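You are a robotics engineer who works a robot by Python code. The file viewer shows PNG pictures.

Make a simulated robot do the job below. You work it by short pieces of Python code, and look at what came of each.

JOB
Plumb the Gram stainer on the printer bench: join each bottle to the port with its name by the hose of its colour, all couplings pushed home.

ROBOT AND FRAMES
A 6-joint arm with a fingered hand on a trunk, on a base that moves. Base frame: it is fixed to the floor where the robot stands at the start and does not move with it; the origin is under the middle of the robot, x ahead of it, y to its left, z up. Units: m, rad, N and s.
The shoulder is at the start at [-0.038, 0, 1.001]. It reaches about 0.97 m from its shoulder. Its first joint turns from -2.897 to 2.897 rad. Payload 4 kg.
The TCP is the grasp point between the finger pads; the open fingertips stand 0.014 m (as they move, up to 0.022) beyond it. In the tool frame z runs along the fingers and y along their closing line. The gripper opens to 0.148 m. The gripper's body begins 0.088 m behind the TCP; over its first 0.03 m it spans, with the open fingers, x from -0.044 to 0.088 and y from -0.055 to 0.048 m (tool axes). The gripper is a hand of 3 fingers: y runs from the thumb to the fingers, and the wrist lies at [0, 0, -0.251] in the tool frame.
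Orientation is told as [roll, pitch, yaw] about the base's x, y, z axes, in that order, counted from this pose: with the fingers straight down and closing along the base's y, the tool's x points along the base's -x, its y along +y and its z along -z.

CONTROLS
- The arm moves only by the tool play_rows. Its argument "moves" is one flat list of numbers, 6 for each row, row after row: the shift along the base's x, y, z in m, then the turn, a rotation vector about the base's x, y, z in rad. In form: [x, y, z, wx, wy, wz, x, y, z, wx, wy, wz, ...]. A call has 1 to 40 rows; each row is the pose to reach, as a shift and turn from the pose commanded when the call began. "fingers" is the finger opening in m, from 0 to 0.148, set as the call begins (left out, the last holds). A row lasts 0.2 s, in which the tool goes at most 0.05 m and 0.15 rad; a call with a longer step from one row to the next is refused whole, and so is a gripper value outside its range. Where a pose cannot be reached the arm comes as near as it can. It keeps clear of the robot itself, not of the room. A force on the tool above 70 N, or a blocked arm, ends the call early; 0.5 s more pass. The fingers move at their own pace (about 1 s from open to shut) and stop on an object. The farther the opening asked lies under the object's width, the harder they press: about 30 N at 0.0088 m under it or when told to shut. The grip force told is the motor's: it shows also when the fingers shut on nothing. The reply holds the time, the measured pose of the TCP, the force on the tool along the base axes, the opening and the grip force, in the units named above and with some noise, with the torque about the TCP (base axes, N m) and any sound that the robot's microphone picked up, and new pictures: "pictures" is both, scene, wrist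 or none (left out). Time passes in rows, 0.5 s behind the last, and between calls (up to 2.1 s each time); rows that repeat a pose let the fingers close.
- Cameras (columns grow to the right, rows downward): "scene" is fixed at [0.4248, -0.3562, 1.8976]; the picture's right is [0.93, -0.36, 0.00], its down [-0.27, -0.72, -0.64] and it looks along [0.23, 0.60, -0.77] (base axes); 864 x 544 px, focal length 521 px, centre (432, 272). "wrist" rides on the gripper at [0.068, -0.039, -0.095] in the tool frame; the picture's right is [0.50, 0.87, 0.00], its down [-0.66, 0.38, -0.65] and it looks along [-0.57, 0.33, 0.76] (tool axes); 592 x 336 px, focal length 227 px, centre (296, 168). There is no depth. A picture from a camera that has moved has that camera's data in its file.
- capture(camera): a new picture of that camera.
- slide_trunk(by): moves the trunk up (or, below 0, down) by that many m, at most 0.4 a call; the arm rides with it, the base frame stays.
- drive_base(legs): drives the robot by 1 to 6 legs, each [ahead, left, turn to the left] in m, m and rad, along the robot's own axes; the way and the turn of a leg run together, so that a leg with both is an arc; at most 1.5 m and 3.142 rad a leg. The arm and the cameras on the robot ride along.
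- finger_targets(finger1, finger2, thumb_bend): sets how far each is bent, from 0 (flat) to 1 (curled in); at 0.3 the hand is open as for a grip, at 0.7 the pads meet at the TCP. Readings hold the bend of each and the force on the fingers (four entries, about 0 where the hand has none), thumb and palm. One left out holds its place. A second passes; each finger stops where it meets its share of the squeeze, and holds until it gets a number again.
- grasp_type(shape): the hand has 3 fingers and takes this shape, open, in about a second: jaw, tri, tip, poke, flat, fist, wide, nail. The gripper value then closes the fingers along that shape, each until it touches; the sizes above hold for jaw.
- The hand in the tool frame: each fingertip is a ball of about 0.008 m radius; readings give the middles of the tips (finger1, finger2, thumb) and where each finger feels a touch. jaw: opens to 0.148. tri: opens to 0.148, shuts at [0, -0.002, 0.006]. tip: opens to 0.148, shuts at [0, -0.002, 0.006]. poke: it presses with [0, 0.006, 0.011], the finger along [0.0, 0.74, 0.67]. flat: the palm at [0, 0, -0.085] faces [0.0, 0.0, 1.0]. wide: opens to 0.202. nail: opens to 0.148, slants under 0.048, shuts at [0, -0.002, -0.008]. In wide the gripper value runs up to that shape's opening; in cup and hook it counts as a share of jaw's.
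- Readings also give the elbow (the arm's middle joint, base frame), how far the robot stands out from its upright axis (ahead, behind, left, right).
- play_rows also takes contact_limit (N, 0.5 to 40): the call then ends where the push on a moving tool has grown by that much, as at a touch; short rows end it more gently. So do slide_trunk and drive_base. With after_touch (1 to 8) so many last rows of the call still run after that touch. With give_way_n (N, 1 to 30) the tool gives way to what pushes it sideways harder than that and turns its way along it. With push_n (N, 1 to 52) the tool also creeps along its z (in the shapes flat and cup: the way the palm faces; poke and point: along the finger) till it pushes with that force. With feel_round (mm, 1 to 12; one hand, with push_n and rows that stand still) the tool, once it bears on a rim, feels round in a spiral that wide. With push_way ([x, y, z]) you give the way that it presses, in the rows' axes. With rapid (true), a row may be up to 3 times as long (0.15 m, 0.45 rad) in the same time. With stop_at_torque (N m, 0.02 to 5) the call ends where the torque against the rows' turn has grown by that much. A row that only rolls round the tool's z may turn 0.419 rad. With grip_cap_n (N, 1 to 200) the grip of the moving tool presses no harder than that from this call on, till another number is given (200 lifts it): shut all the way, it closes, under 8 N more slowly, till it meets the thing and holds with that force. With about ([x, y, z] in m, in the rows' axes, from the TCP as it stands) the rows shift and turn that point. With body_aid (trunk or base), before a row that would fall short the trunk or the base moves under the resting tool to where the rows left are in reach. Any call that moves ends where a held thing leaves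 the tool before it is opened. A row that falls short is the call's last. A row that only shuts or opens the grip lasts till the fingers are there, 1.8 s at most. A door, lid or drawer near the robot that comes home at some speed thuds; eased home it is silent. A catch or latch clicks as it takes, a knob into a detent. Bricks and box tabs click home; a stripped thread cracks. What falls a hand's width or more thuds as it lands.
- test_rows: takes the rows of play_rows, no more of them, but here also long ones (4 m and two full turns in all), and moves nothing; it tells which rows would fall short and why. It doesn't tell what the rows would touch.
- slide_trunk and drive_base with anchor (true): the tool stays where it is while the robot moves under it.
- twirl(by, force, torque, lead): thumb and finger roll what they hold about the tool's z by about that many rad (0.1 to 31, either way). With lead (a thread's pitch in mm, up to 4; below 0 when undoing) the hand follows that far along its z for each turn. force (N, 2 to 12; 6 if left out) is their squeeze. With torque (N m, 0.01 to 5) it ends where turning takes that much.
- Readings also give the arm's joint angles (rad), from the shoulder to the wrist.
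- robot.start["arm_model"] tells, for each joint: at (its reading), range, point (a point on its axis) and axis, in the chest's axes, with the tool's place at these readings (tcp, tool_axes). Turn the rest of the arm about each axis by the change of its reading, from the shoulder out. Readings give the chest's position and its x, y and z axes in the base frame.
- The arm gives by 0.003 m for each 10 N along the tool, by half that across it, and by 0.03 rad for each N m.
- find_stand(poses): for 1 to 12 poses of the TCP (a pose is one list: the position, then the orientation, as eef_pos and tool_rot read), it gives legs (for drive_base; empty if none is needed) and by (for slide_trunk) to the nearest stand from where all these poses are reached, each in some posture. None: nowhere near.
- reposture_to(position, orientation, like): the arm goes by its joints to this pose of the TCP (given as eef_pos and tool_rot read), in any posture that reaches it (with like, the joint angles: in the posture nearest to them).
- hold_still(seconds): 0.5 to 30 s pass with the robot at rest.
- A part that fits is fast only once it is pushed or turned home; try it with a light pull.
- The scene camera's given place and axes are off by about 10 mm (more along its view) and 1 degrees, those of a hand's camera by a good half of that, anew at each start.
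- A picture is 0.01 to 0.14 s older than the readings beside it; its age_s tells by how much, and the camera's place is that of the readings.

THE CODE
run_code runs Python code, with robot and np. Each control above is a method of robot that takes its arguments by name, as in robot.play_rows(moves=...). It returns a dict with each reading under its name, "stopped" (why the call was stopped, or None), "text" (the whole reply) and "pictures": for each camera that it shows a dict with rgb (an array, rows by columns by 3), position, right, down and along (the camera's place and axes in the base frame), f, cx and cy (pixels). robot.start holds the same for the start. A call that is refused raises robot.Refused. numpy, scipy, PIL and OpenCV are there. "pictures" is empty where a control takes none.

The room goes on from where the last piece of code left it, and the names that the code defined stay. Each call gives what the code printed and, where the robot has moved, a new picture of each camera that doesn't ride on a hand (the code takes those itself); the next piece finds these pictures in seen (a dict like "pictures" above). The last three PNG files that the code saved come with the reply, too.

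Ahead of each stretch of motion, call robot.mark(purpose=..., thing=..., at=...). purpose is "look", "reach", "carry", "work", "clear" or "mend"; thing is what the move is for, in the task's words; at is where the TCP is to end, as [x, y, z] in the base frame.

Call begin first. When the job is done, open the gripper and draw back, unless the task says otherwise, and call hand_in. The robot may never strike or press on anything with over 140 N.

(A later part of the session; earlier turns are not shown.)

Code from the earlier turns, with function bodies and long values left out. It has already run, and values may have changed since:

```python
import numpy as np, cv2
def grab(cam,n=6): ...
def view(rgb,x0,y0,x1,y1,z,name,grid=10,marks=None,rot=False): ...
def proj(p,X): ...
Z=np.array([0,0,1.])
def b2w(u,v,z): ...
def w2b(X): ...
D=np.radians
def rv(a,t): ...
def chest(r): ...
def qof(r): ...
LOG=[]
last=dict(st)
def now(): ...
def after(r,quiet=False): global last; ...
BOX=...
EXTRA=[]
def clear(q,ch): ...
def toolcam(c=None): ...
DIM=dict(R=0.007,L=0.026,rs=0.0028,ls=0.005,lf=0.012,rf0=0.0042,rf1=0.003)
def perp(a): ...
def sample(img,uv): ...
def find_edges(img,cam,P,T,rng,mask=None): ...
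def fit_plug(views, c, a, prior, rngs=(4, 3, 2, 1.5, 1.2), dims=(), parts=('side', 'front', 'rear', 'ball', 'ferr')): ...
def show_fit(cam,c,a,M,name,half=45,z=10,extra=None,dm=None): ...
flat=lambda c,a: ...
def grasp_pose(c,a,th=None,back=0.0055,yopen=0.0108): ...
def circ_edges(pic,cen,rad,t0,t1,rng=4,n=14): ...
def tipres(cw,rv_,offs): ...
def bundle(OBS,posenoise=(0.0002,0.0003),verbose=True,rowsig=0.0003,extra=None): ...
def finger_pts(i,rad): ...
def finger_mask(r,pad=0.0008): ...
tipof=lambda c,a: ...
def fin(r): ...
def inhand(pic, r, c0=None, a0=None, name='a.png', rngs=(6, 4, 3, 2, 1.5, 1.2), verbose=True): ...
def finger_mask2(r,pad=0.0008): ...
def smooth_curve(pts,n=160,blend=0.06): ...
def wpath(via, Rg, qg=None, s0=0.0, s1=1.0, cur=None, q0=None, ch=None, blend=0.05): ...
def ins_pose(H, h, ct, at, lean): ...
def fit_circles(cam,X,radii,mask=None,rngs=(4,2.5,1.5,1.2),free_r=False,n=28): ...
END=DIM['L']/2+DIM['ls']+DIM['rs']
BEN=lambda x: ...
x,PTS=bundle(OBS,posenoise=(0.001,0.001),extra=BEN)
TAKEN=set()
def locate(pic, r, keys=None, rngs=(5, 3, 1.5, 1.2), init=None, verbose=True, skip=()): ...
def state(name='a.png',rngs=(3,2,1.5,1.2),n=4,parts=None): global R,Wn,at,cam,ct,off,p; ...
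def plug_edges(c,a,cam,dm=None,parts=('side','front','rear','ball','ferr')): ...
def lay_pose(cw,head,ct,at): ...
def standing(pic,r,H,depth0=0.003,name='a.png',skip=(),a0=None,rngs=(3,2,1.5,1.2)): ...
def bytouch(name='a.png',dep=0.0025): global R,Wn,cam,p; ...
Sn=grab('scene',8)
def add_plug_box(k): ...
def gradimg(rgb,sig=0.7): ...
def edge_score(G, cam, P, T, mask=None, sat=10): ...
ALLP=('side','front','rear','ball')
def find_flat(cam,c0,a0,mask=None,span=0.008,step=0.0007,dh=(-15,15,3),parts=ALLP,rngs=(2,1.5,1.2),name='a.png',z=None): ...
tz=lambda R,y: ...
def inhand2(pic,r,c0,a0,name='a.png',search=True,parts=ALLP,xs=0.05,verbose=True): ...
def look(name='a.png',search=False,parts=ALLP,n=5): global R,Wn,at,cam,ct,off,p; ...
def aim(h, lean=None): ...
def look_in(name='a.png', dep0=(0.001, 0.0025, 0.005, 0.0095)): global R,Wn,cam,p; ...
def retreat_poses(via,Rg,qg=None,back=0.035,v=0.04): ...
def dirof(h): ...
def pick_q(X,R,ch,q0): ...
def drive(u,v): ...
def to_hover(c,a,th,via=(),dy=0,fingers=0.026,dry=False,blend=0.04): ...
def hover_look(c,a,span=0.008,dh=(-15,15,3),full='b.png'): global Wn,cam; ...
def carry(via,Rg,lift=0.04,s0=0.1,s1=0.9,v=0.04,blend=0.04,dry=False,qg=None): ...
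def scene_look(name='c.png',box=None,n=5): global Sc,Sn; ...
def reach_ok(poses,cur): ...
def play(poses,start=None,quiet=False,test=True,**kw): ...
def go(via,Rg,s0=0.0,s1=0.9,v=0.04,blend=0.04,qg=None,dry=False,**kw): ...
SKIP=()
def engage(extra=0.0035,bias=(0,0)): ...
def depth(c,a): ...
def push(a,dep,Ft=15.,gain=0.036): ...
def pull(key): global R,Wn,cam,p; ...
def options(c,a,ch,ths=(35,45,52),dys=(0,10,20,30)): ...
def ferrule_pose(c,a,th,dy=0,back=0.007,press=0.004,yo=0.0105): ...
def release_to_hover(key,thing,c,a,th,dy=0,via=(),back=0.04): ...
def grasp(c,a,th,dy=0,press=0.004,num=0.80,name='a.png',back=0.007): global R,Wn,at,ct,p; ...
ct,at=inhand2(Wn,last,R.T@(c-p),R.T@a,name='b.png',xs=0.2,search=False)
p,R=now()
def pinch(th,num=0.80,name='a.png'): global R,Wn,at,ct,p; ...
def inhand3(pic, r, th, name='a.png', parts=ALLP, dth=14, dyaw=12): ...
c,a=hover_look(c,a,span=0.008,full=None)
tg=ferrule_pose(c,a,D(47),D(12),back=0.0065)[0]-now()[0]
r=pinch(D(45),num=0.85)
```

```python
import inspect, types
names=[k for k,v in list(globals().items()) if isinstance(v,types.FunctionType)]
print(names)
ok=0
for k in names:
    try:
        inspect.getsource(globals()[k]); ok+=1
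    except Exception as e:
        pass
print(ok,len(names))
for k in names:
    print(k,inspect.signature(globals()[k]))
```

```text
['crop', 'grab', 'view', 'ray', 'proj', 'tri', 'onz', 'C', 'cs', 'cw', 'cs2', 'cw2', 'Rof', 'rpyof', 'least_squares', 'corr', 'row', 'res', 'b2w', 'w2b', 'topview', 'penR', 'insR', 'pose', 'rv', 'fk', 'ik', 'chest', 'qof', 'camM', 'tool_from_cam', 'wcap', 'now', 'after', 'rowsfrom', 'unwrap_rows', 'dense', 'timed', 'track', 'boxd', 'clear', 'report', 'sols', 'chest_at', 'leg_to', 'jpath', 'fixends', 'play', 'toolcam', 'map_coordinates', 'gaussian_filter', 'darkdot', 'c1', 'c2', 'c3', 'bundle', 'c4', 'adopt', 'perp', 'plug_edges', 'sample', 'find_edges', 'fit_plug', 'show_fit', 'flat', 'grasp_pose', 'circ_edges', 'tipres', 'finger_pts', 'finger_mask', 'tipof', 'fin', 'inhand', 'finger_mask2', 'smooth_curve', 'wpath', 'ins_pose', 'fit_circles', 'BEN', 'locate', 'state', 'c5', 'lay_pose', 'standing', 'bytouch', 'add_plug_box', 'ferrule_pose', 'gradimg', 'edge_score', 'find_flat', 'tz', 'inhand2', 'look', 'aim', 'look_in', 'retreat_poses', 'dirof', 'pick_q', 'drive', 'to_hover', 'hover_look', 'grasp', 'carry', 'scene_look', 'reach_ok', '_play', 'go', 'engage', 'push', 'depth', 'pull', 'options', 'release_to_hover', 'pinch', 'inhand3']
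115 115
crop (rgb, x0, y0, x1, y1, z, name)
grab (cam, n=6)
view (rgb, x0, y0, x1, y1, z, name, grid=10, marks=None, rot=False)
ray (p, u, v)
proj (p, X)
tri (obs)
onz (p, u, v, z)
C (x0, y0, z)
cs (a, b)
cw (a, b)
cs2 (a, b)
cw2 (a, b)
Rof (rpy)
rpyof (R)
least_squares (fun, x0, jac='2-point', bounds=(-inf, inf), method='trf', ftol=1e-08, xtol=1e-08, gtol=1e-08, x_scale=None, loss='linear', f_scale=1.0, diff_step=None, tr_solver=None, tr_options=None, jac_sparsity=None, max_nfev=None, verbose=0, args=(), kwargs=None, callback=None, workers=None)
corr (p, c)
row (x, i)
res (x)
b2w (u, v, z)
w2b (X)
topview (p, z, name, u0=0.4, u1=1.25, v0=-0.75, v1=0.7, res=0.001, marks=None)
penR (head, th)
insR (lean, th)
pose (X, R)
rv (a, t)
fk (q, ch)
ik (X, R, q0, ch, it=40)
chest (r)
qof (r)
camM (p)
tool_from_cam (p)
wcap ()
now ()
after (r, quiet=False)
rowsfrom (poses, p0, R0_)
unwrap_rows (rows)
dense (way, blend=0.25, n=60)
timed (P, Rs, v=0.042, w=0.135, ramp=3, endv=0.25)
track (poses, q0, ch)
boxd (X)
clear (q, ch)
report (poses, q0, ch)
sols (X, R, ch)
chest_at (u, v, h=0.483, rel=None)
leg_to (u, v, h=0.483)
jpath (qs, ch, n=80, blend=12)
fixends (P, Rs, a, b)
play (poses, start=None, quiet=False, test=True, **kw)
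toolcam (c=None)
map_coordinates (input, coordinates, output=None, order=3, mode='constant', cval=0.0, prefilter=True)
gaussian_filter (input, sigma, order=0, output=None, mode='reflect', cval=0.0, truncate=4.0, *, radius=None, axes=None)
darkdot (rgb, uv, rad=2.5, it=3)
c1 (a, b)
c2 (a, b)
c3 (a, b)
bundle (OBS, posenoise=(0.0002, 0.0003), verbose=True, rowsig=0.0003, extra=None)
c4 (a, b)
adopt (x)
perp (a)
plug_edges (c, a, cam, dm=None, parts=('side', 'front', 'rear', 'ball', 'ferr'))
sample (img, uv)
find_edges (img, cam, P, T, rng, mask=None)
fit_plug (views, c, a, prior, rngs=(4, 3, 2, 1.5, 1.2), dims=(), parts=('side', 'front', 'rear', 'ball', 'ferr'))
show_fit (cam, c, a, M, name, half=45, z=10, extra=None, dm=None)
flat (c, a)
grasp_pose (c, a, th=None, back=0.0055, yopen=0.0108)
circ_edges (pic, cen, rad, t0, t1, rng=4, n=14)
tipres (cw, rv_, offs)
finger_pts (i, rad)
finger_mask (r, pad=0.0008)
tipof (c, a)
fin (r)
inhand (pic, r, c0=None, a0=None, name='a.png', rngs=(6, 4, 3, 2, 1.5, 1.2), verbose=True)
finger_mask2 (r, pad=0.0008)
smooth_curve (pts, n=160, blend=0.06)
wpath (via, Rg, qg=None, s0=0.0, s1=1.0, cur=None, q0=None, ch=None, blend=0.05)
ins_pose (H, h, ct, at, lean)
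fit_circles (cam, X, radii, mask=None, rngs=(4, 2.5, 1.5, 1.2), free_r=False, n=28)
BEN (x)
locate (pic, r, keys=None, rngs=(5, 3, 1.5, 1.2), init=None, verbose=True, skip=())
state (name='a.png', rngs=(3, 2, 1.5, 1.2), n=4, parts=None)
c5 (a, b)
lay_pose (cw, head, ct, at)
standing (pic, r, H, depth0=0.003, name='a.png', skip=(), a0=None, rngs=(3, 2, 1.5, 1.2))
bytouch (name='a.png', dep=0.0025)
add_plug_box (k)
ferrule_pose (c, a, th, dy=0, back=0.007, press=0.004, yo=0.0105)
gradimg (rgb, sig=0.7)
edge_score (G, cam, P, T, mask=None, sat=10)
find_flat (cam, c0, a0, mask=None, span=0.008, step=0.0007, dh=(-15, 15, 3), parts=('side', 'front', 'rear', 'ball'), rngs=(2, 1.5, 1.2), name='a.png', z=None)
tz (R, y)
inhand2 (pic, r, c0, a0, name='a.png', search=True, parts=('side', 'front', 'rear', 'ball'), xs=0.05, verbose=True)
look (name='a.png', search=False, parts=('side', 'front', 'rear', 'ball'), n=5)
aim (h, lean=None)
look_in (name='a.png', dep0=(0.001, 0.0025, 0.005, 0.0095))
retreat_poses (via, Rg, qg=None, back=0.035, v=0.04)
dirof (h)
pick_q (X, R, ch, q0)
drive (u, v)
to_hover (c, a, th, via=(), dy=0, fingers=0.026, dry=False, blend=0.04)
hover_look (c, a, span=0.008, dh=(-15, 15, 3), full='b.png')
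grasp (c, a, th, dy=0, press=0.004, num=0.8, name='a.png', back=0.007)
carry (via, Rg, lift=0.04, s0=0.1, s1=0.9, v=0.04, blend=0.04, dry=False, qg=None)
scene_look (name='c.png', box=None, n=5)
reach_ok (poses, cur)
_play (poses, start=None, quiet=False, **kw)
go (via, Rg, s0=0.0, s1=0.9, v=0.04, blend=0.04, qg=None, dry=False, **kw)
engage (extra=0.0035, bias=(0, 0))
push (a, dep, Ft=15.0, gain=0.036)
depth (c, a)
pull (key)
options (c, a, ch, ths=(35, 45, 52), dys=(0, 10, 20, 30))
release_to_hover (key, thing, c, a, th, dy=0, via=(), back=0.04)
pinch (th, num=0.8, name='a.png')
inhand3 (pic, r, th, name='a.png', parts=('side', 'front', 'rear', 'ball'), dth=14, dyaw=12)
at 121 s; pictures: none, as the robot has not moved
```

```python
print(DIM,END,BOX,EXTRA,TAKEN,SKIP)
print({k:w2b(v).round(4) for k,v in PTS.items()})
print(last['text'])
```

```text
{'R': 0.0068, 'L': 0.025, 'rs': 0.0025, 'ls': 0.007, 'lf': 0.011, 'rf0': np.float64(0.0036302332792319276), 'rf1': np.float64(0.0026163608747538356)} 0.022 [(0.496, 1.29, -1.5, 0.72, 0, 0.902), (0.661, 0.705, 0.052, 0.575, 0.9, 1.001), (0.755, 0.87, 0.01, 0.55, 0.9, 1.017), (0.845, 1.13, 0.015, 0.56, 0.9, 1.06), (0.55, 1.4, 0.7, 0.9, 0, 1.25), (1.27, 1.5, -1.5, 0.9, 0, 1.25), (0.65, 0.72, 0.045, 0.585, 0.9, 0.913)] [(np.float64(0.6746904309520274), np.float64(0.6886904309520274), np.float64(0.13065686439830335), np.float64(0.14465686439830336), np.float64(1.0012897875195428), np.float64(1.0392897875195428)), (np.float64(0.7793092647825273), np.float64(0.7933092647825273), np.float64(0.2694114946719842), np.float64(0.28341149467198423), np.float64(1.0138031991082983), np.float64(1.0518031991082983)), (np.float64(0.6754487565895692), np.float64(0.6894487565895692), np.float64(0.18721975606967609), np.float64(0.2012197560696761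), np.float64(1.001357720903125), np.float64(1.039357720903125))] {'Cpink', 'Ppink', 'Cblack'} ()
{'Cblack': array([0.6824, 0.1942, 1.0014]), 'Cblue': array([0.6834, 0.3077, 1.0013]), 'Cbrown': array([0.6856, 0.5342, 1.0013]), 'Cgreen': array([0.6839, 0.3644, 1.0013]), 'Cpink': array([0.6817, 0.1377, 1.0013]), 'Cred': array([0.685 , 0.4776, 1.0013]), 'Cviolet': array([0.6845, 0.421 , 1.0013]), 'Cwhite': array([0.683 , 0.251 , 1.0013]), 'Cyellow': array([0.6814, 0.0809, 1.0013]), 'Lb1': array([ 1.0599, -0.342 ,  0.9068]), 'Lb2': array([ 1.0912, -0.3201,  0.9068]), 'Lbr1': array([ 0.7891, -0.3481,  0.9069]), 'Lbr2': array([ 0.8253, -0.3385,  0.9069]), 'Lg1': array([ 0.9677, -0.0821,  0.9068]), 'Lg2': array([ 1.0057, -0.0688,  0.9068]), 'Lk1': array([ 0.6534, -0.2804,  0.9068]), 'Lk2': array([ 0.6922, -0.266 ,  0.9068]), 'Lp1': array([ 0.5541, -0.3818,  0.9067]), 'Lp1t': array([ 0.5493, -0.3635,  0.9068]), 'Lp2': array([ 0.5906, -0.3723,  0.9068]), 'Lp2t': array([ 0.5857, -0.3538,  0.9068]), 'Lr1': array([ 0.7834, -0.0935,  0.9068]), 'Lr2': array([ 0.8079, -0.0966,  0.9068]), 'Lv1': array([ 1.0852, -0.1125,  0.9068]), 'Lv2': array([ 1.1138, -0.1303,  0.9068]), 'Lw1': array([ 0.8566, -0.2384,  0.9068]), 'Lw2': array([ 0.8776, -0.2727,  0.9067]), 'Ly1': array([ 0.9085, -0.3585,  0.9068]), 'Ly2': array([ 0.9377, -0.3825,  0.9068]), 'Pblack': array([0.795 , 0.0496, 1.0138]), 'Pblue': array([0.7928, 0.1063, 1.0138]), 'Pbrown': array([0.7798, 0.4465, 1.0138]), 'Pgreen': array([0.7885, 0.2197, 1.0138]), 'Ppink': array([0.7863, 0.2764, 1.0138]), 'Pred': array([0.7841, 0.3331, 1.0138]), 'Pviolet': array([0.7776, 0.5032, 1.0138]), 'Pwhite': array([0.7819, 0.3898, 1.0138]), 'Pyellow': array([0.7907, 0.163 , 1.0138])}
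clock: 120.9
eef_pos: [0.4552, 0.3769, 0.9161]
tool_rot: [-0.749, 0.003, 0.148]
force: [0.0, -0.2, -0.7]
mean force: [-0.13, 0.39, 1.59]
torque: [-0.02, 0.01, 0.01]
width: 0.0096
gripper_force: 3.7
shape: fingers
bend: [0.7, 0.7, 0.63]
finger forces: [4.2, 3.9, 0.0, 0.0, 0.1, 0.1]
fingertips: [[0.0088, 0.0018, 0.0053], [-0.0079, 0.0022, 0.0052], [0.0, -0.0212, 0.0056]]
touch: [[0.0032, 0.0019, 0.0082], [-0.0029, 0.0041, 0.0077], -]
joint angles: [-0.59, 0.822, 0.0, 1.384, -0.482, 1.492, -0.412]
elbow: [0.3118, 0.2939, 1.3068]
trunk travel left (down, up): [-0.268, 0.049]
robot x, y, heading: [0.1688, 0.027, 0.489]
stands out: [0.537, 0.283, 0.401, 0.26]
chest position: [0.119, 0.0016, 1.1221]
chest axes: [[0.873, 0.4673, -0.1398], [-0.472, 0.8816, 0.0], [0.1233, 0.066, 0.9902]]
at 121 s; pictures: none, as the robot has not moved
```

```python
scene_look('c.png')
view(Sn['rgb'],0,0,864,544,1.7,'b.png',grid=100)
Wn=grab('wrist',4);view(Wn['rgb'],0,0,592,336,2,'a.png',grid=40)
```

```text
at 121 s; pictures: c.png, b.png, a.png
```

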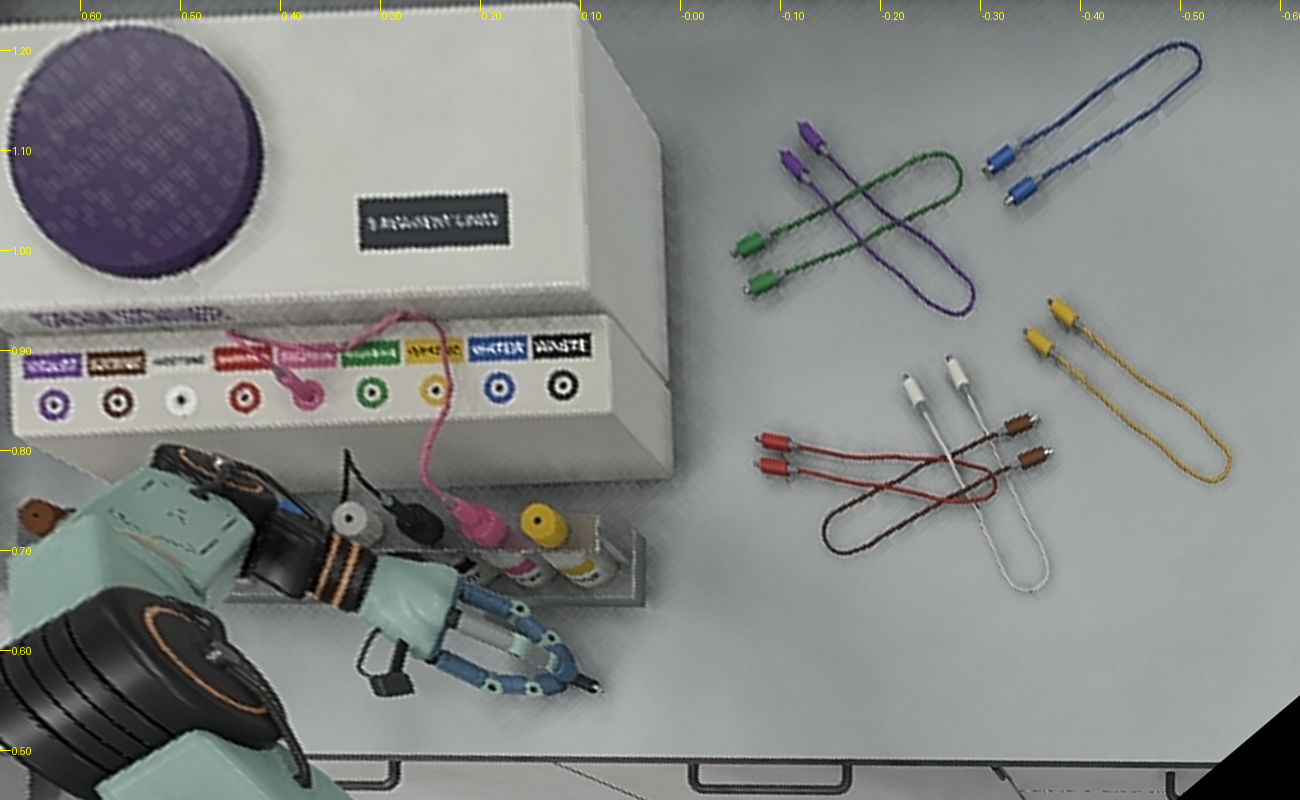

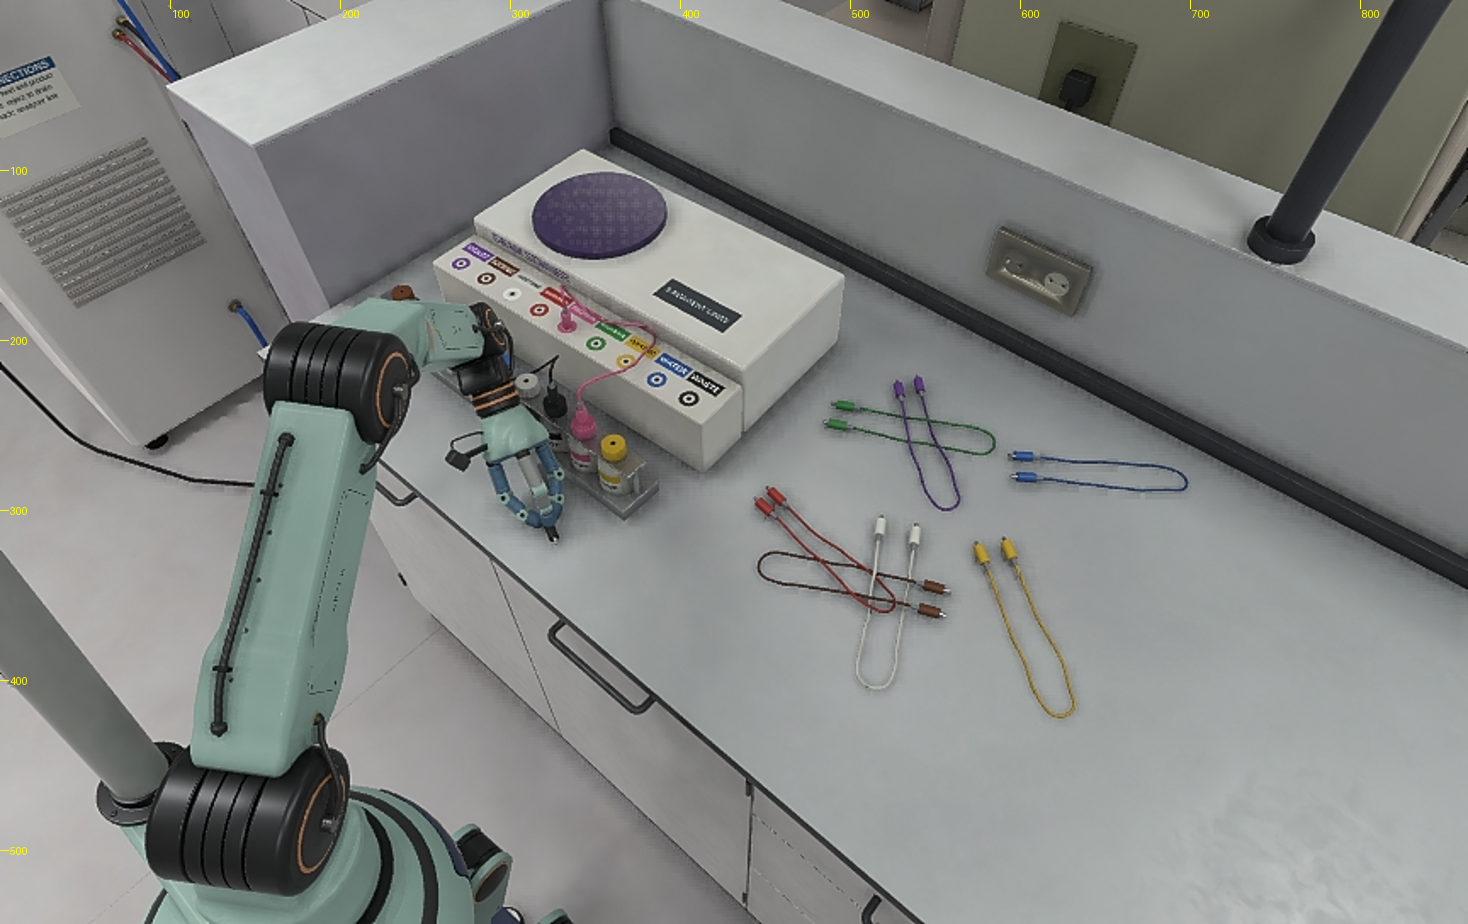

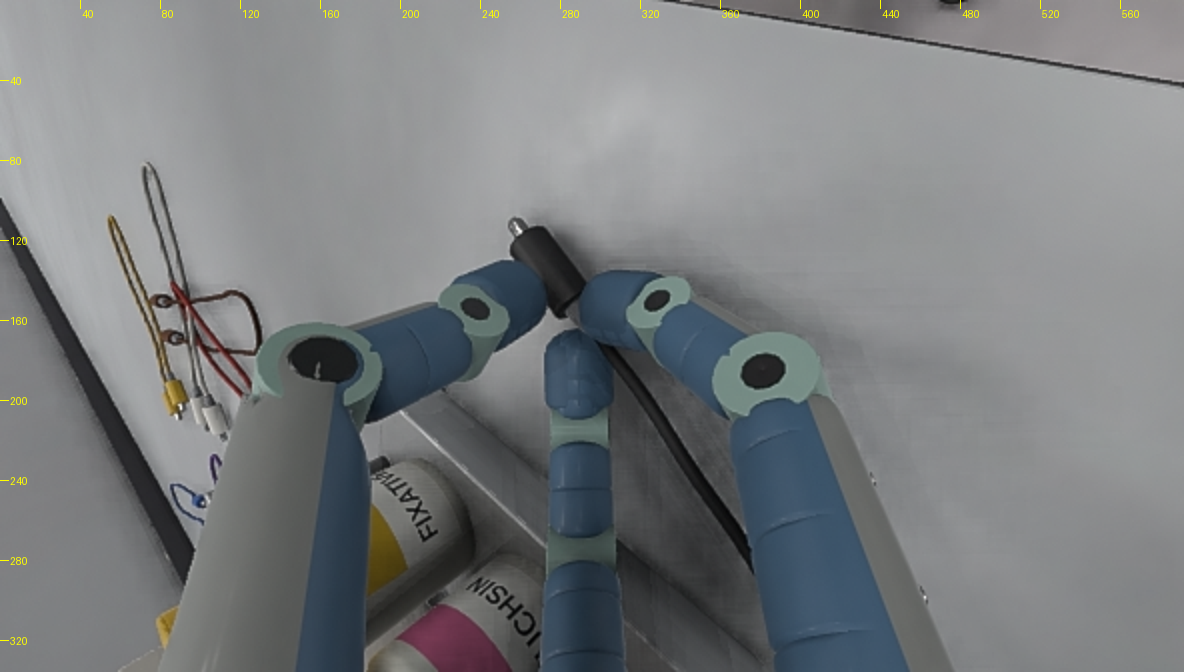

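```python
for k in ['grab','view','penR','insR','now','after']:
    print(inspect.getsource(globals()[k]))
robot.mark(purpose='reach',thing='free coupling of the black hose',at=now()[0].tolist())
r=pinch(D(45),num=0.80)
```

```text
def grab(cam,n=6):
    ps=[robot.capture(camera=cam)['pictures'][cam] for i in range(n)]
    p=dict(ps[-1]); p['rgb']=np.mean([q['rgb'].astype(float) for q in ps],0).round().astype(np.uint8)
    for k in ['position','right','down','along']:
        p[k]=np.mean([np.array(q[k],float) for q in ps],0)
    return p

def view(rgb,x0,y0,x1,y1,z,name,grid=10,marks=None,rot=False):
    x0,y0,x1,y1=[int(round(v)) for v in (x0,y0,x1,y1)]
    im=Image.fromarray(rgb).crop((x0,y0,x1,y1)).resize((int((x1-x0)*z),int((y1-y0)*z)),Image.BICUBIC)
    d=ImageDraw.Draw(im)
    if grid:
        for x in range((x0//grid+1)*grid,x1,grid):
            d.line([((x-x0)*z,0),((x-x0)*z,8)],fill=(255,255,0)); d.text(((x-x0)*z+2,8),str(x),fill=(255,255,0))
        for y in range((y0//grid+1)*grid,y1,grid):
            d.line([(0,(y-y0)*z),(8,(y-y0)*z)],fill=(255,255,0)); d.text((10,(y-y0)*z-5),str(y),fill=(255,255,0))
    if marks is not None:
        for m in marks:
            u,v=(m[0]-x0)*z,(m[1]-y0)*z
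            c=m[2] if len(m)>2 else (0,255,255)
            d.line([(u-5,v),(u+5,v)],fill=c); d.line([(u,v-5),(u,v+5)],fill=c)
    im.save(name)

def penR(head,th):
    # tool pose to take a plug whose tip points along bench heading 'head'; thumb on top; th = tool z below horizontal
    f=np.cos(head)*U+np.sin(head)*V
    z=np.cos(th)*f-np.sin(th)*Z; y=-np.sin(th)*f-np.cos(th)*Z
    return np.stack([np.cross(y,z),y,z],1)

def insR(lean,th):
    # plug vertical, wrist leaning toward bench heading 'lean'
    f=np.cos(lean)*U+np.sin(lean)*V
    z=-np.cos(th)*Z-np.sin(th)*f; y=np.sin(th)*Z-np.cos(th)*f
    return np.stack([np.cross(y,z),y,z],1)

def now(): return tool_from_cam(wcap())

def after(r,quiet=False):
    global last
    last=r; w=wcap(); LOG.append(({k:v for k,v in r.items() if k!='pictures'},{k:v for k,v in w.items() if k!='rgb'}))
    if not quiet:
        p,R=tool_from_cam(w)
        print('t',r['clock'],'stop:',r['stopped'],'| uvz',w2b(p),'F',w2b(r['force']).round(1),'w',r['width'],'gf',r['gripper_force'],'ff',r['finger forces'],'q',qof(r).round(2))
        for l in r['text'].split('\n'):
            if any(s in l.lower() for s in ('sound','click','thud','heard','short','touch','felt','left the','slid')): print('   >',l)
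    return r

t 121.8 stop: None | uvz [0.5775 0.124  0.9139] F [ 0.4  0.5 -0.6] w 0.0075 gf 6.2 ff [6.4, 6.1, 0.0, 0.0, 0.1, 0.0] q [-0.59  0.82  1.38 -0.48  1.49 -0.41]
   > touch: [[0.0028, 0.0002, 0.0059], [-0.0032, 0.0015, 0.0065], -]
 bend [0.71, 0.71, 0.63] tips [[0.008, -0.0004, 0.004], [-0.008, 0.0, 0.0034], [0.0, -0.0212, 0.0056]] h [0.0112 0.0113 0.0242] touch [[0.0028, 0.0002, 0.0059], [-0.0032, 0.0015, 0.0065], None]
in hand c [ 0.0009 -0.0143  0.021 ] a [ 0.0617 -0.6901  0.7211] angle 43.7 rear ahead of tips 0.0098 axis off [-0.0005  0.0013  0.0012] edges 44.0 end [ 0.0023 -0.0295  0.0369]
at 122 s; pictures: scene, a.png
```

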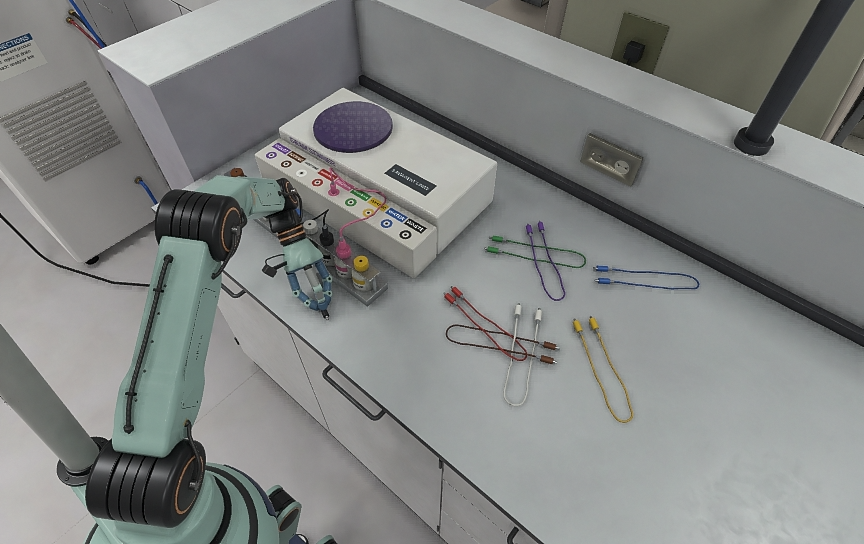

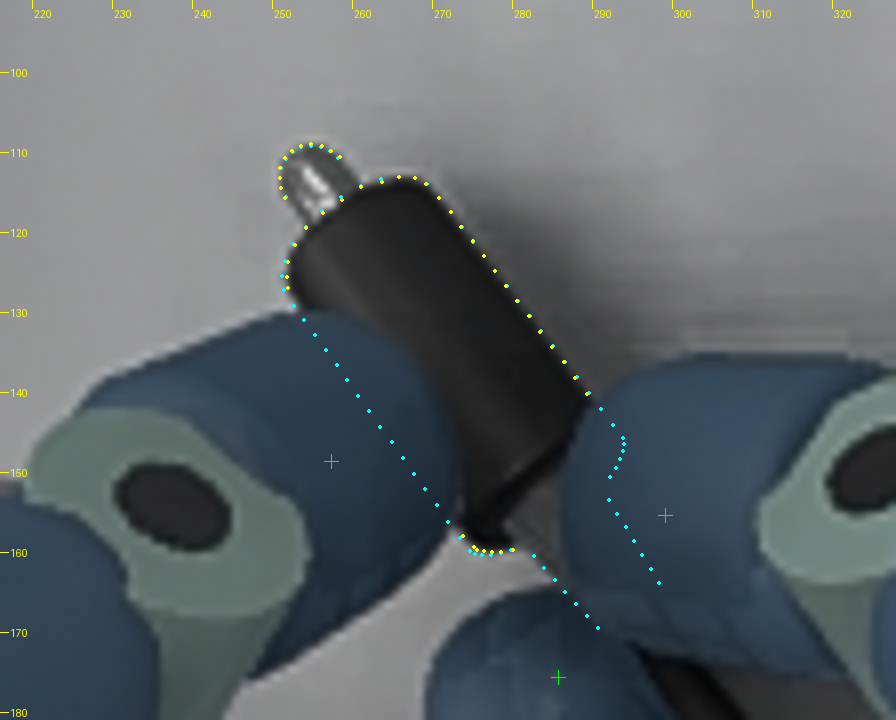

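```python
H=PTS['Pblack'];SKIP=()
Xi,Ri=ins_pose(H,0.014,ct,at,D(183));print(w2b(Xi))
via=[b2w(0.59,0.17,1.09),b2w(0.67,0.235,1.21),b2w(0.76,0.15,1.21),Xi+0.06*Z,Xi]
carry(via,Ri,s0=0.05,s1=0.75,dry=True,blend=0.06)
```

```text
[0.7908 0.0497 1.0749]
rows 22 err 0.0000 margin [2.18 1.28 0.75 2.15 0.46 2.3 ] min|j6| 0.19 maxstep 0.12 clear 0.012 (part 2,row 0) qend [-0.19  0.31  1.79 -0.71  0.19  0.7 ]
at 122 s; pictures: none, as the robot has not moved
```

```python
for ln in (150,160,170,183,195,205,215,230):
    X,R_=ins_pose(H,0.0,ct,at,D(ln));q=pick_q(X,R_,chest(last),qof(last));print(ln,q.round(2),np.round(clear(q,chest(last)),3))
print([ (w2b(l[1]['position']).round(3).tolist(), np.round(l[0]['joint angles'],2).tolist()) for l in LOG if 'snap' in l[0]['text']])
```

```text
150 [-0.37  0.45  1.61 -1.07  0.72  1.56] [ 0.033 10.   ]
160 [-0.33  0.4   1.7  -1.12  0.55  1.46] [ 0.035 10.   ]
170 [-0.27  0.36  1.76 -1.13  0.38  1.32] [ 0.037 10.   ]
183 [-0.19  0.33  1.81 -0.85  0.16  0.84] [ 0.037 10.   ]
195 [-0.11  0.33  1.81  0.66  0.14 -0.86] [ 0.035 10.   ]
205 [-0.05  0.34  1.78  1.03  0.3  -1.39] [ 0.033 10.   ]
215 [ 0.01  0.38  1.72  1.07  0.47 -1.57] [ 0.031 10.   ]
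230 [ 0.07  0.45  1.59  1.01  0.73 -1.73] [ 0.031 10.   ]
[([0.589, 0.201, 1.098], [-0.73, 0.44, 0.0, 1.65, -0.81, 0.59, 1.34]), ([0.706, 0.34, 1.137], [-0.45, 0.64, 0.0, 1.1, -0.16, 1.02, 0.52]), ([0.571, 0.258, 1.061], [-0.62, 0.29, 0.0, 2.11, -1.94, 0.52, 2.32])]
at 122 s; pictures: none, as the robot has not moved
```

```python
Xi,Ri=ins_pose(H,0.016,ct,at,D(168))
via=[b2w(0.59,0.17,1.09),b2w(0.67,0.235,1.21),b2w(0.76,0.15,1.21),Xi+0.06*Z,Xi]
robot.mark(purpose='carry',thing='black hose coupling to the WASTE port',at=Xi.tolist())
r=carry(via,Ri,s0=0.05,s1=0.75,blend=0.06);fin(r)
look(search=True)
view(Wn['rgb'],0,0,592,336,2,'b.png',grid=40)
```

```text
rows 23 err 0.0000 margin [2.12 1.28 0.81 1.81 0.46 1.73] min|j6| 0.43 maxstep 0.14 clear 0.012 (part 2,row 0) qend [-0.29  0.34  1.73 -1.05  0.43  1.27]
t 127.0 stop: None | uvz [0.7923 0.0509 1.0783] F [ 0.3 -0.7  0.3] w 0.0076 gf 6.7 ff [6.3, 6.6, 0.0, 0.1, 0.1, 0.0] q [-0.29  0.34  1.73 -1.06  0.44  1.28]
   > touch: [[0.0029, 0.0004, 0.0057], [-0.0018, 0.001, 0.0055], -]
 bend [0.71, 0.71, 0.63] tips [[0.0093, 0.0002, 0.0049], [-0.0078, -0.0001, 0.003], [0.0, -0.0212, 0.0056]] h [0.1743 0.1766 0.1596] touch [[0.0029, 0.0004, 0.0057], [-0.0018, 0.001, 0.0055], None]
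locate: shift [-0.7  0.5 -1.4] rot [ 0.2 -0.2 -0. ] edges 48 med err 0.11
in hand c [ 0.0022 -0.0149  0.0143] a [ 0.0644 -0.7655  0.6402] angle 50.1 rear ahead of tips 0.0057 axis off [ 0.0003 -0.0011 -0.0013] edges 38.5 end [ 0.0037 -0.0318  0.0284]
end-H [-6.44  3.28 20.46] axis [-0.105  0.016 -0.994]
at 127 s; pictures: scene, a.png, b.png
```

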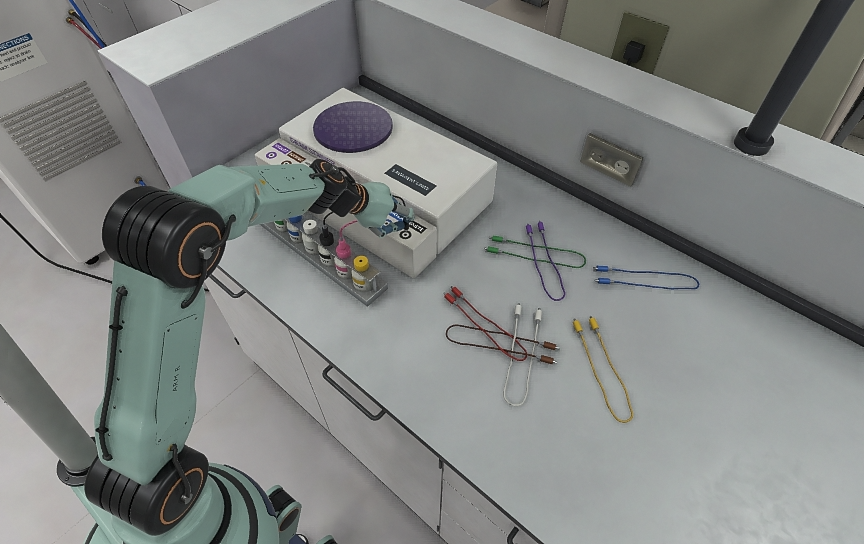

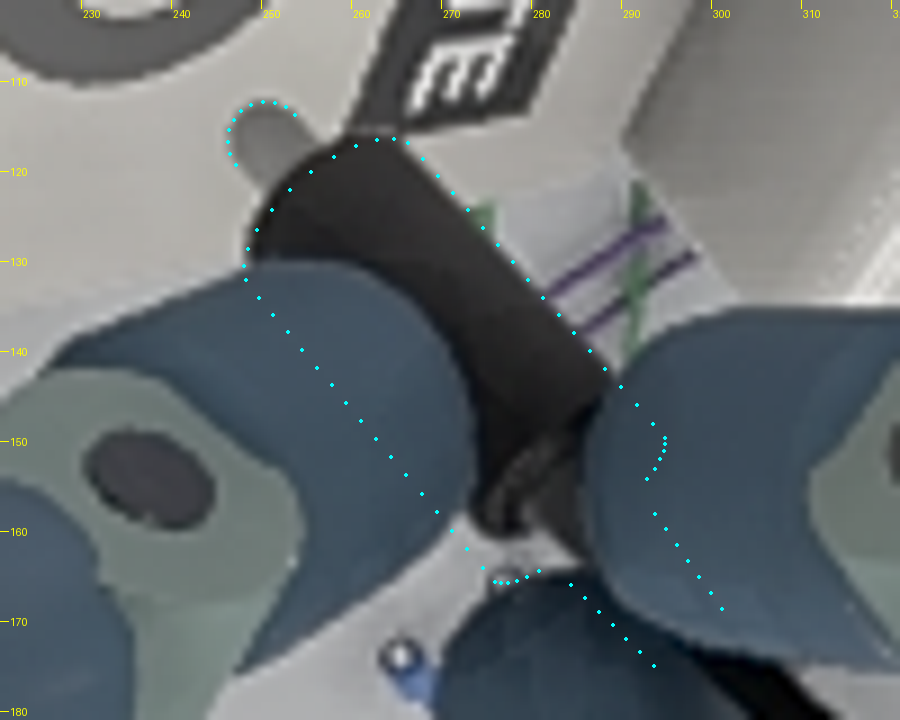

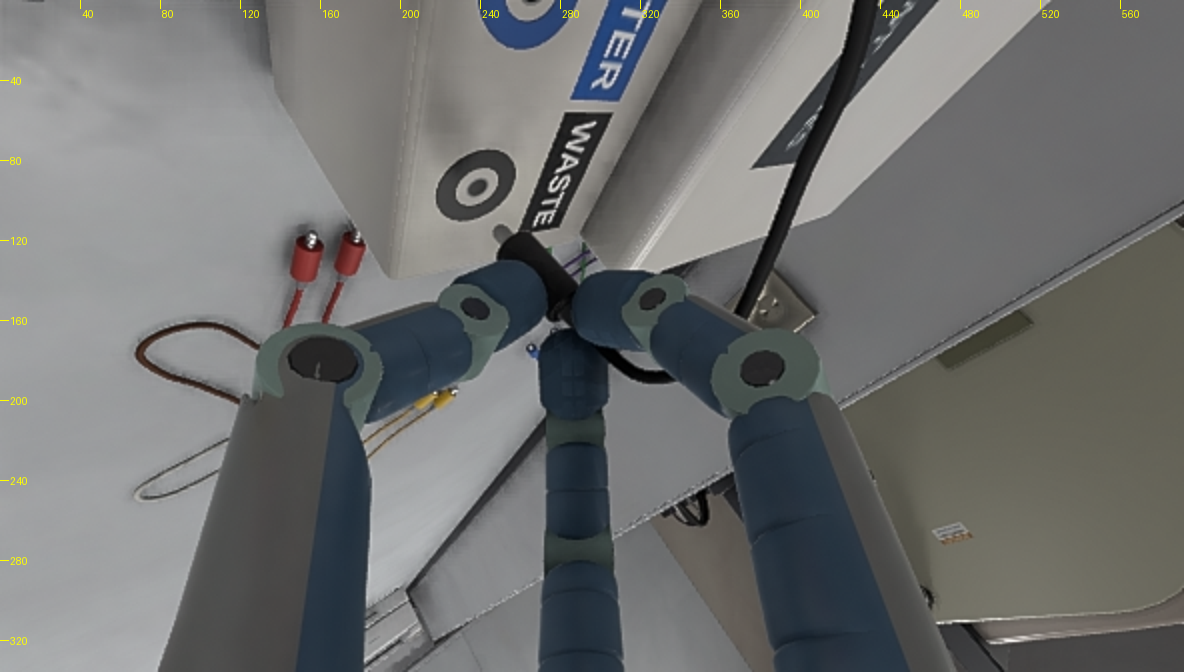

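```python
def refit(c0,a0,name='a.png',pic=None,ahead=None,sa=0.001,parts=ALLP,das=(-9,-6,-3,0,3,6,9)):
    # the coupling keeps its place along its axis in the pinch; only its angle drifts
    pic=Wn if pic is None else pic
    cam_=toolcam();cam_['rgb']=pic['rgb'];T=np.array(last['fingertips']);mid=(T[0]+T[1])/2;ax=np.array([1.,0,0]);mk=finger_mask2(last);best=None
    piv=c0-(DIM['L']/2+0.007)*a0
    def prior(c,a):
        d=c-(DIM['L']/2+0.007)*a-piv
        return np.r_[d/sa,((a-a0)@ax)/0.06]
    for da in das:
        a=rv(ax,D(da))@a0
        c,a,dm,M=fit_plug([(cam_,mk)],piv+(DIM['L']/2+0.007)*a,a,prior,rngs=(2.5,2,1.5,1.2),parts=parts)
        P,T_,Lb=plug_edges(c,a,cam_,parts=parts);e=((proj(cam_,P)-M[0][0])*M[0][1]).sum(1);sc=(M[0][2]*np.exp(-(e/0.4)**2)).sum()-0.5*np.sum(prior(c,a)**2)
        if best is None or sc>best[0]: best=(sc,c,a,M)
    sc,c,a,M=best
    print('in hand c',c,'a',a,'angle %.1f'%np.degrees(np.arctan2(-a[1],a[2])),'rear ahead of tips %.4f'%((c-mid)@a-DIM['L']/2),'pivot moved',((c-(DIM['L']/2+0.007)*a-piv)*1e3).round(1),'score %.1f'%sc)
    if name:
        g=dict(cam_);g['rgb']=(255*(pic['rgb']/255.)**0.7).astype(np.uint8);show_fit(g,c,a,None,name,half=40,z=9,extra=T)
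    return c,a
ct0=np.array([0.0009,-0.0143,0.021]);at0=np.array([0.0617,-0.6901,0.7211])
ct,at=refit(ct0,at0)
off=p+R@(ct+END*at)-H;print('end-H',(w2b(off)*1e3).round(2),'axis',w2b(R@at).round(3))
```

```text
in hand c [-0.0007 -0.0151  0.0207] a [ 0.0058 -0.7371  0.6757] angle 47.5 rear ahead of tips 0.0100 pivot moved [-0.5  0.2  0.6] score 30.9
end-H [-1.76 -1.97 15.87] axis [-0.069 -0.048 -0.996]
at 127 s; pictures: a.png
```

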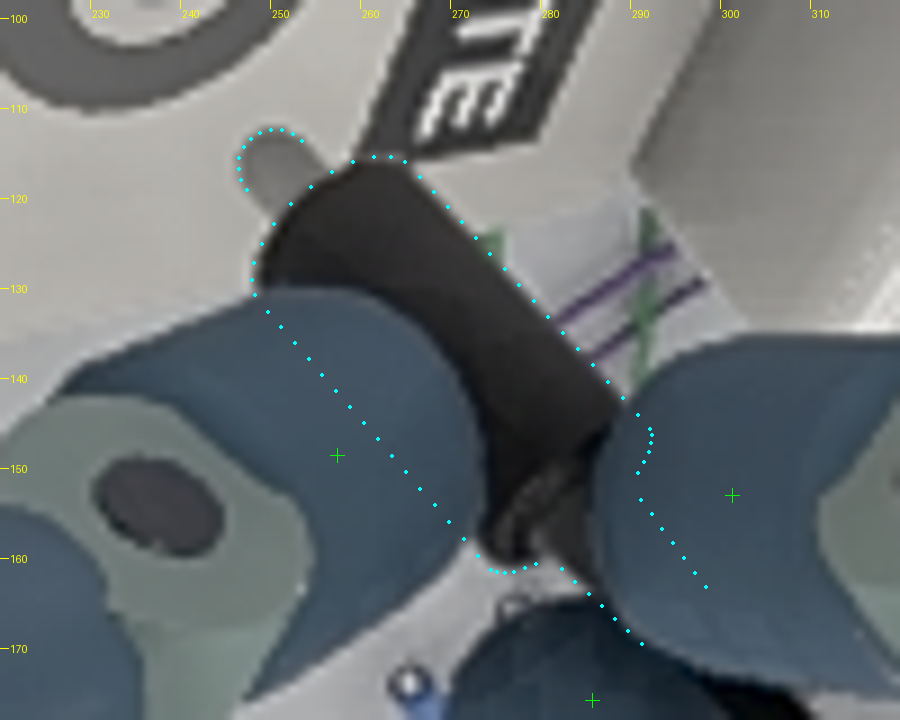

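```python
robot.mark(purpose='work',thing='push the black coupling into the WASTE port',at=aim(-0.0085)[0].tolist())
c,a=engage()
```

```text
t 128.5 stop: None | uvz [0.7899 0.0501 1.0578] F [0.4 0.3 5.4] w 0.0088 gf 8.2 ff [8.3, 8.0, 0.0, 0.0, 0.0, 0.1] q [-0.28  0.35  1.82 -1.43  0.35  1.69]
   > touch: [[0.0028, 0.0006, 0.0055], [-0.0026, 0.0015, 0.0051], -]
 bend [0.7, 0.71, 0.63] tips [[0.0084, 0.0009, 0.0051], [-0.0067, 0.0007, 0.004], [0.0, -0.0212, 0.0056]] h [0.155  0.1556 0.1384] touch [[0.0028, 0.0006, 0.0055], [-0.0026, 0.0015, 0.0051], None]
locate: shift [-0.2  0.4 -1.2] rot [ 0.1  1.2 -1. ] edges 73 med err 0.13
in socket: end-H [ 0.06 -0.46 -2.76] axis [ 0.018 -0.03  -0.999] by tips [ 0.032 -0.026 -0.999] tips height 0.0403 score 25.1
at 129 s; pictures: scene, a.png
```

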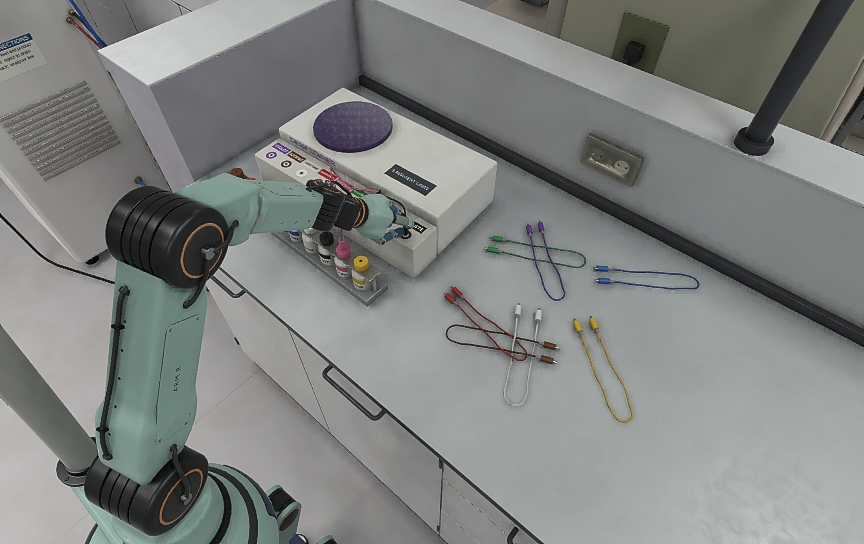

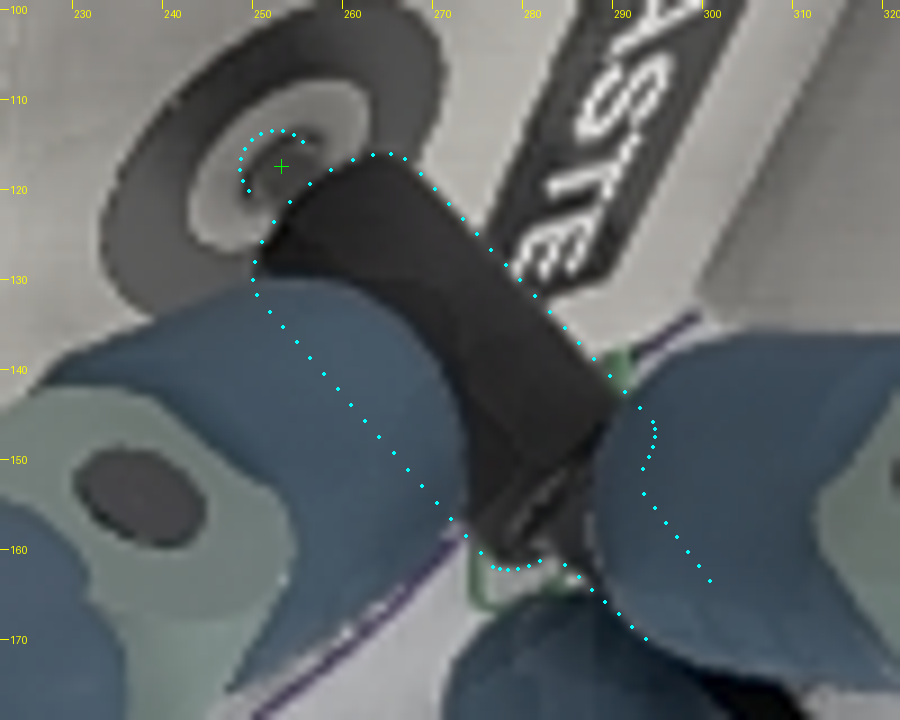

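```python
sn,c,a=push(a,depth(c,a));print(sn)
```

```text
t 130.1 stop: None | uvz [0.7848 0.0512 1.0499] F [-2.3 -0.5 15.4] w 0.0128 gf 10.9 ff [10.2, 11.5, 0.1, 0.1, 0.0, 0.0] q [-0.28  0.35  1.84 -1.53  0.35  1.8 ]
   > touch: [[0.0039, 0.0063, 0.0078], [-0.004, 0.0034, 0.0095], -]
 bend [0.7, 0.71, 0.63] tips [[0.009, 0.0066, 0.0051], [-0.0069, 0.0036, 0.0051], [0.0, -0.0212, 0.0056]] h [0.1513 0.1492 0.1305] touch [[0.0039, 0.0063, 0.0078], [-0.004, 0.0034, 0.0095], None]
locate: shift [ 1.1 -2.  -0.8] rot [-0.   0.6 -0.4] edges 57 med err 0.10
in socket: end-H [  0.9   -0.33 -10.1 ] axis [ 0.06   0.009 -0.998] by tips [ 0.049  0.012 -0.999] tips height 0.0357 score 24.3
False
at 130 s; pictures: scene, a.png
```

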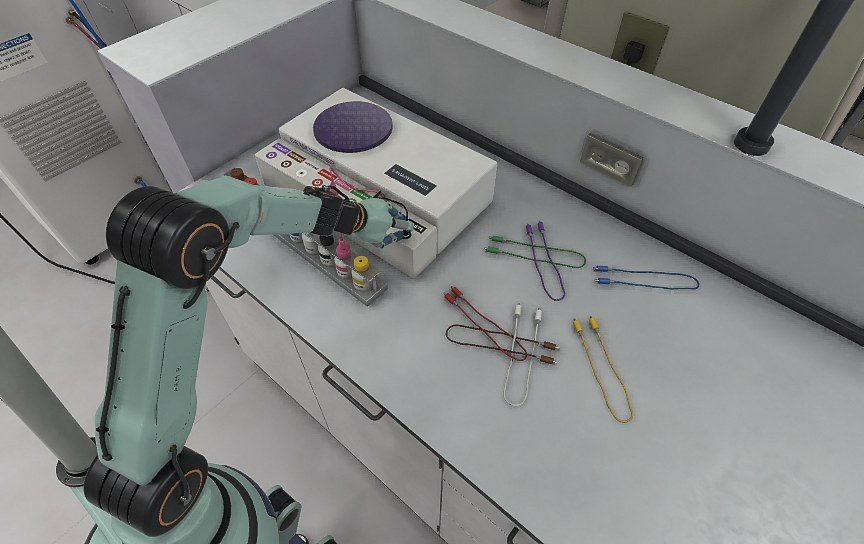

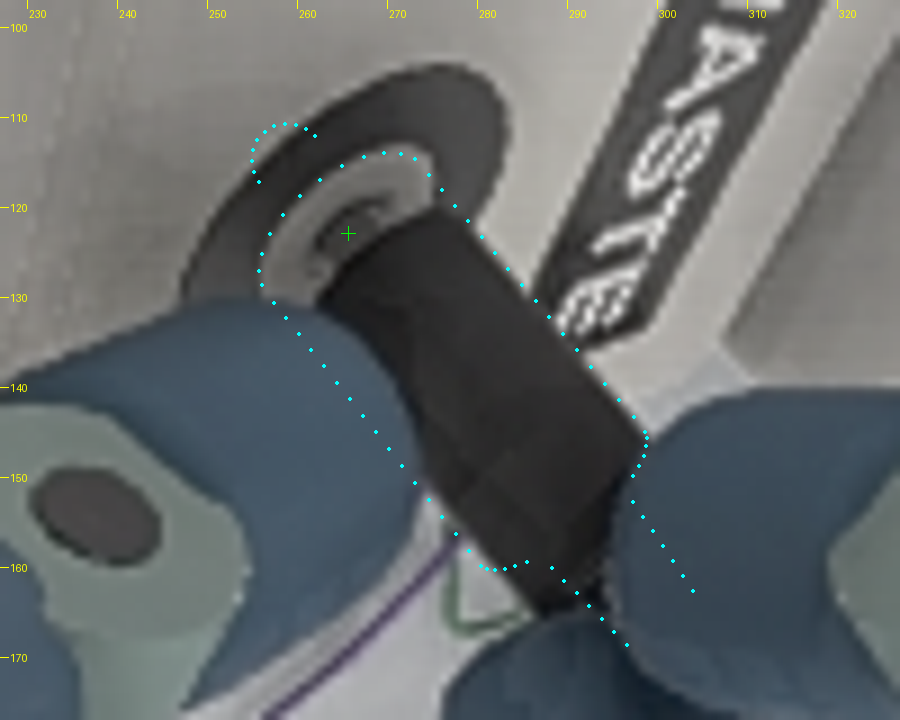

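```python
c,a=look_in(dep0=(0.001,0.002,0.003,0.004))
print(last['text'])
```

```text
locate: shift [ 1.1 -2.  -0.8] rot [-0.1  0.6 -0.5] edges 57 med err 0.09
in socket: end-H [-0.17 -0.38 -4.56] axis [ 0.01   0.009 -1.   ] by tips [ 0.049  0.011 -0.999] tips height 0.0357 score 21.4
clock: 130.1
eef_pos: [0.672, 0.4086, 1.0511]
tool_rot: [0.837, -0.007, -1.242]
force: [-1.8, -1.5, 15.4]
torque: [0.01, -0.17, 0.0]
width: 0.0128
gripper_force: 10.9
shape: fingers
bend: [0.7, 0.71, 0.63]
finger forces: [10.2, 11.5, 0.1, 0.1, 0.0, 0.0]
fingertips: [[0.009, 0.0066, 0.0051], [-0.0069, 0.0036, 0.0051], [0.0, -0.0212, 0.0056]]
touch: [[0.0039, 0.0063, 0.0078], [-0.004, 0.0034, 0.0095], -]
joint angles: [-0.279, 0.354, 0.0, 1.843, -1.532, 0.351, 1.799]
elbow: [0.3059, 0.1511, 1.4318]
joints allow a turn about the tool's z of: [1.222, -4.712]
trunk travel left (down, up): [-0.268, 0.049]
robot x, y, heading: [0.1688, 0.027, 0.489]
stands out: [0.646, 0.284, 0.329, 0.26]
chest position: [0.1179, 0.0006, 1.1209]
chest axes: [[0.8731, 0.4674, -0.1385], [-0.4719, 0.8816, 0.0002], [0.1222, 0.0651, 0.9904]]
at 130 s; pictures: a.png
```

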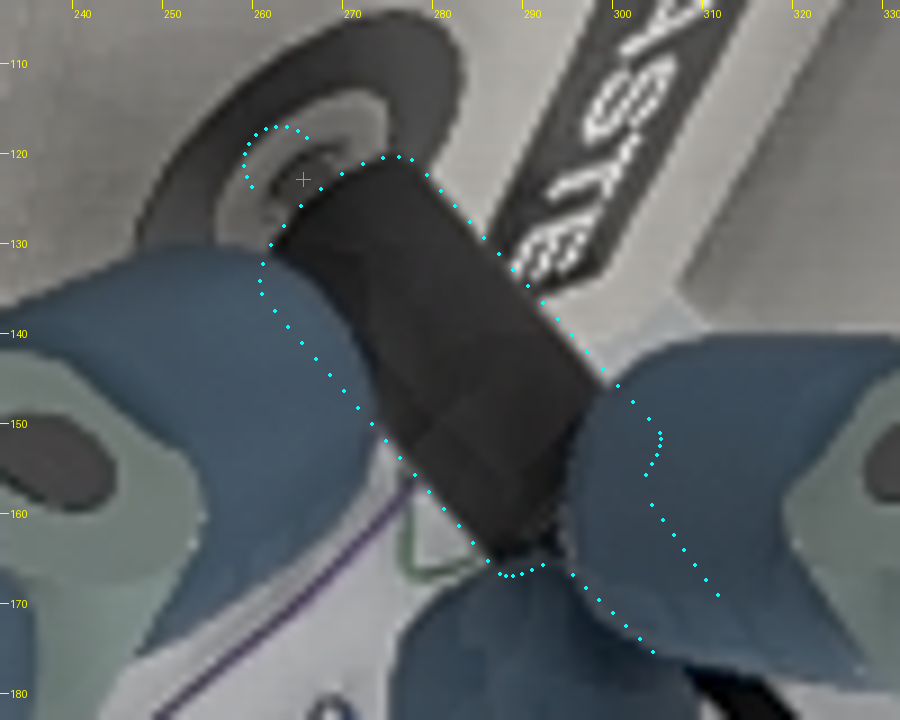

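```python
def nudge(du,dv,dz,n=3,dep0=(0.002,0.004,0.006,0.0085)):
    d=b2w(du,dv,dz)*1e-3
    r=after(robot.play_rows(moves=np.ravel([np.r_[d*(k+1)/n,0,0,0] for k in range(n)]).tolist()));fin(r)
    s='snap' in r['text']
    c,a=look_in(dep0=(0.0085,) if s else dep0);return s,c,a
sn,c,a=nudge(-0.8,0.2,-3.5,dep0=(0.003,0.005,0.007))
```

```text
t 131.0 stop: None | uvz [0.7836 0.049  1.0481] F [-1.5 -1.  18.2] w 0.0143 gf 12.5 ff [11.5, 13.8, 0.1, 0.0, 0.1, 0.0] q [-0.28  0.36  1.85 -1.56  0.35  1.83]
   > touch: [[0.0049, 0.0075, 0.0111], [-0.0048, 0.0047, 0.011], -]
 bend [0.69, 0.7, 0.63] tips [[0.009, 0.0063, 0.0063], [-0.0066, 0.0054, 0.0041], [0.0, -0.0212, 0.0056]] h [0.1485 0.1494 0.1286] touch [[0.0049, 0.0075, 0.0111], [-0.0048, 0.0047, 0.011], None]
locate: shift [ 1.3  0.6 -0.9] rot [ 0.3  0.4 -0.3] edges 44 med err 0.07
in socket: end-H [-0.08 -0.29 -4.67] axis [-0.01  -0.004 -1.   ] by tips [ 0.063 -0.001 -0.998] tips height 0.0343 score 22.6
at 131 s; pictures: scene, a.png
```

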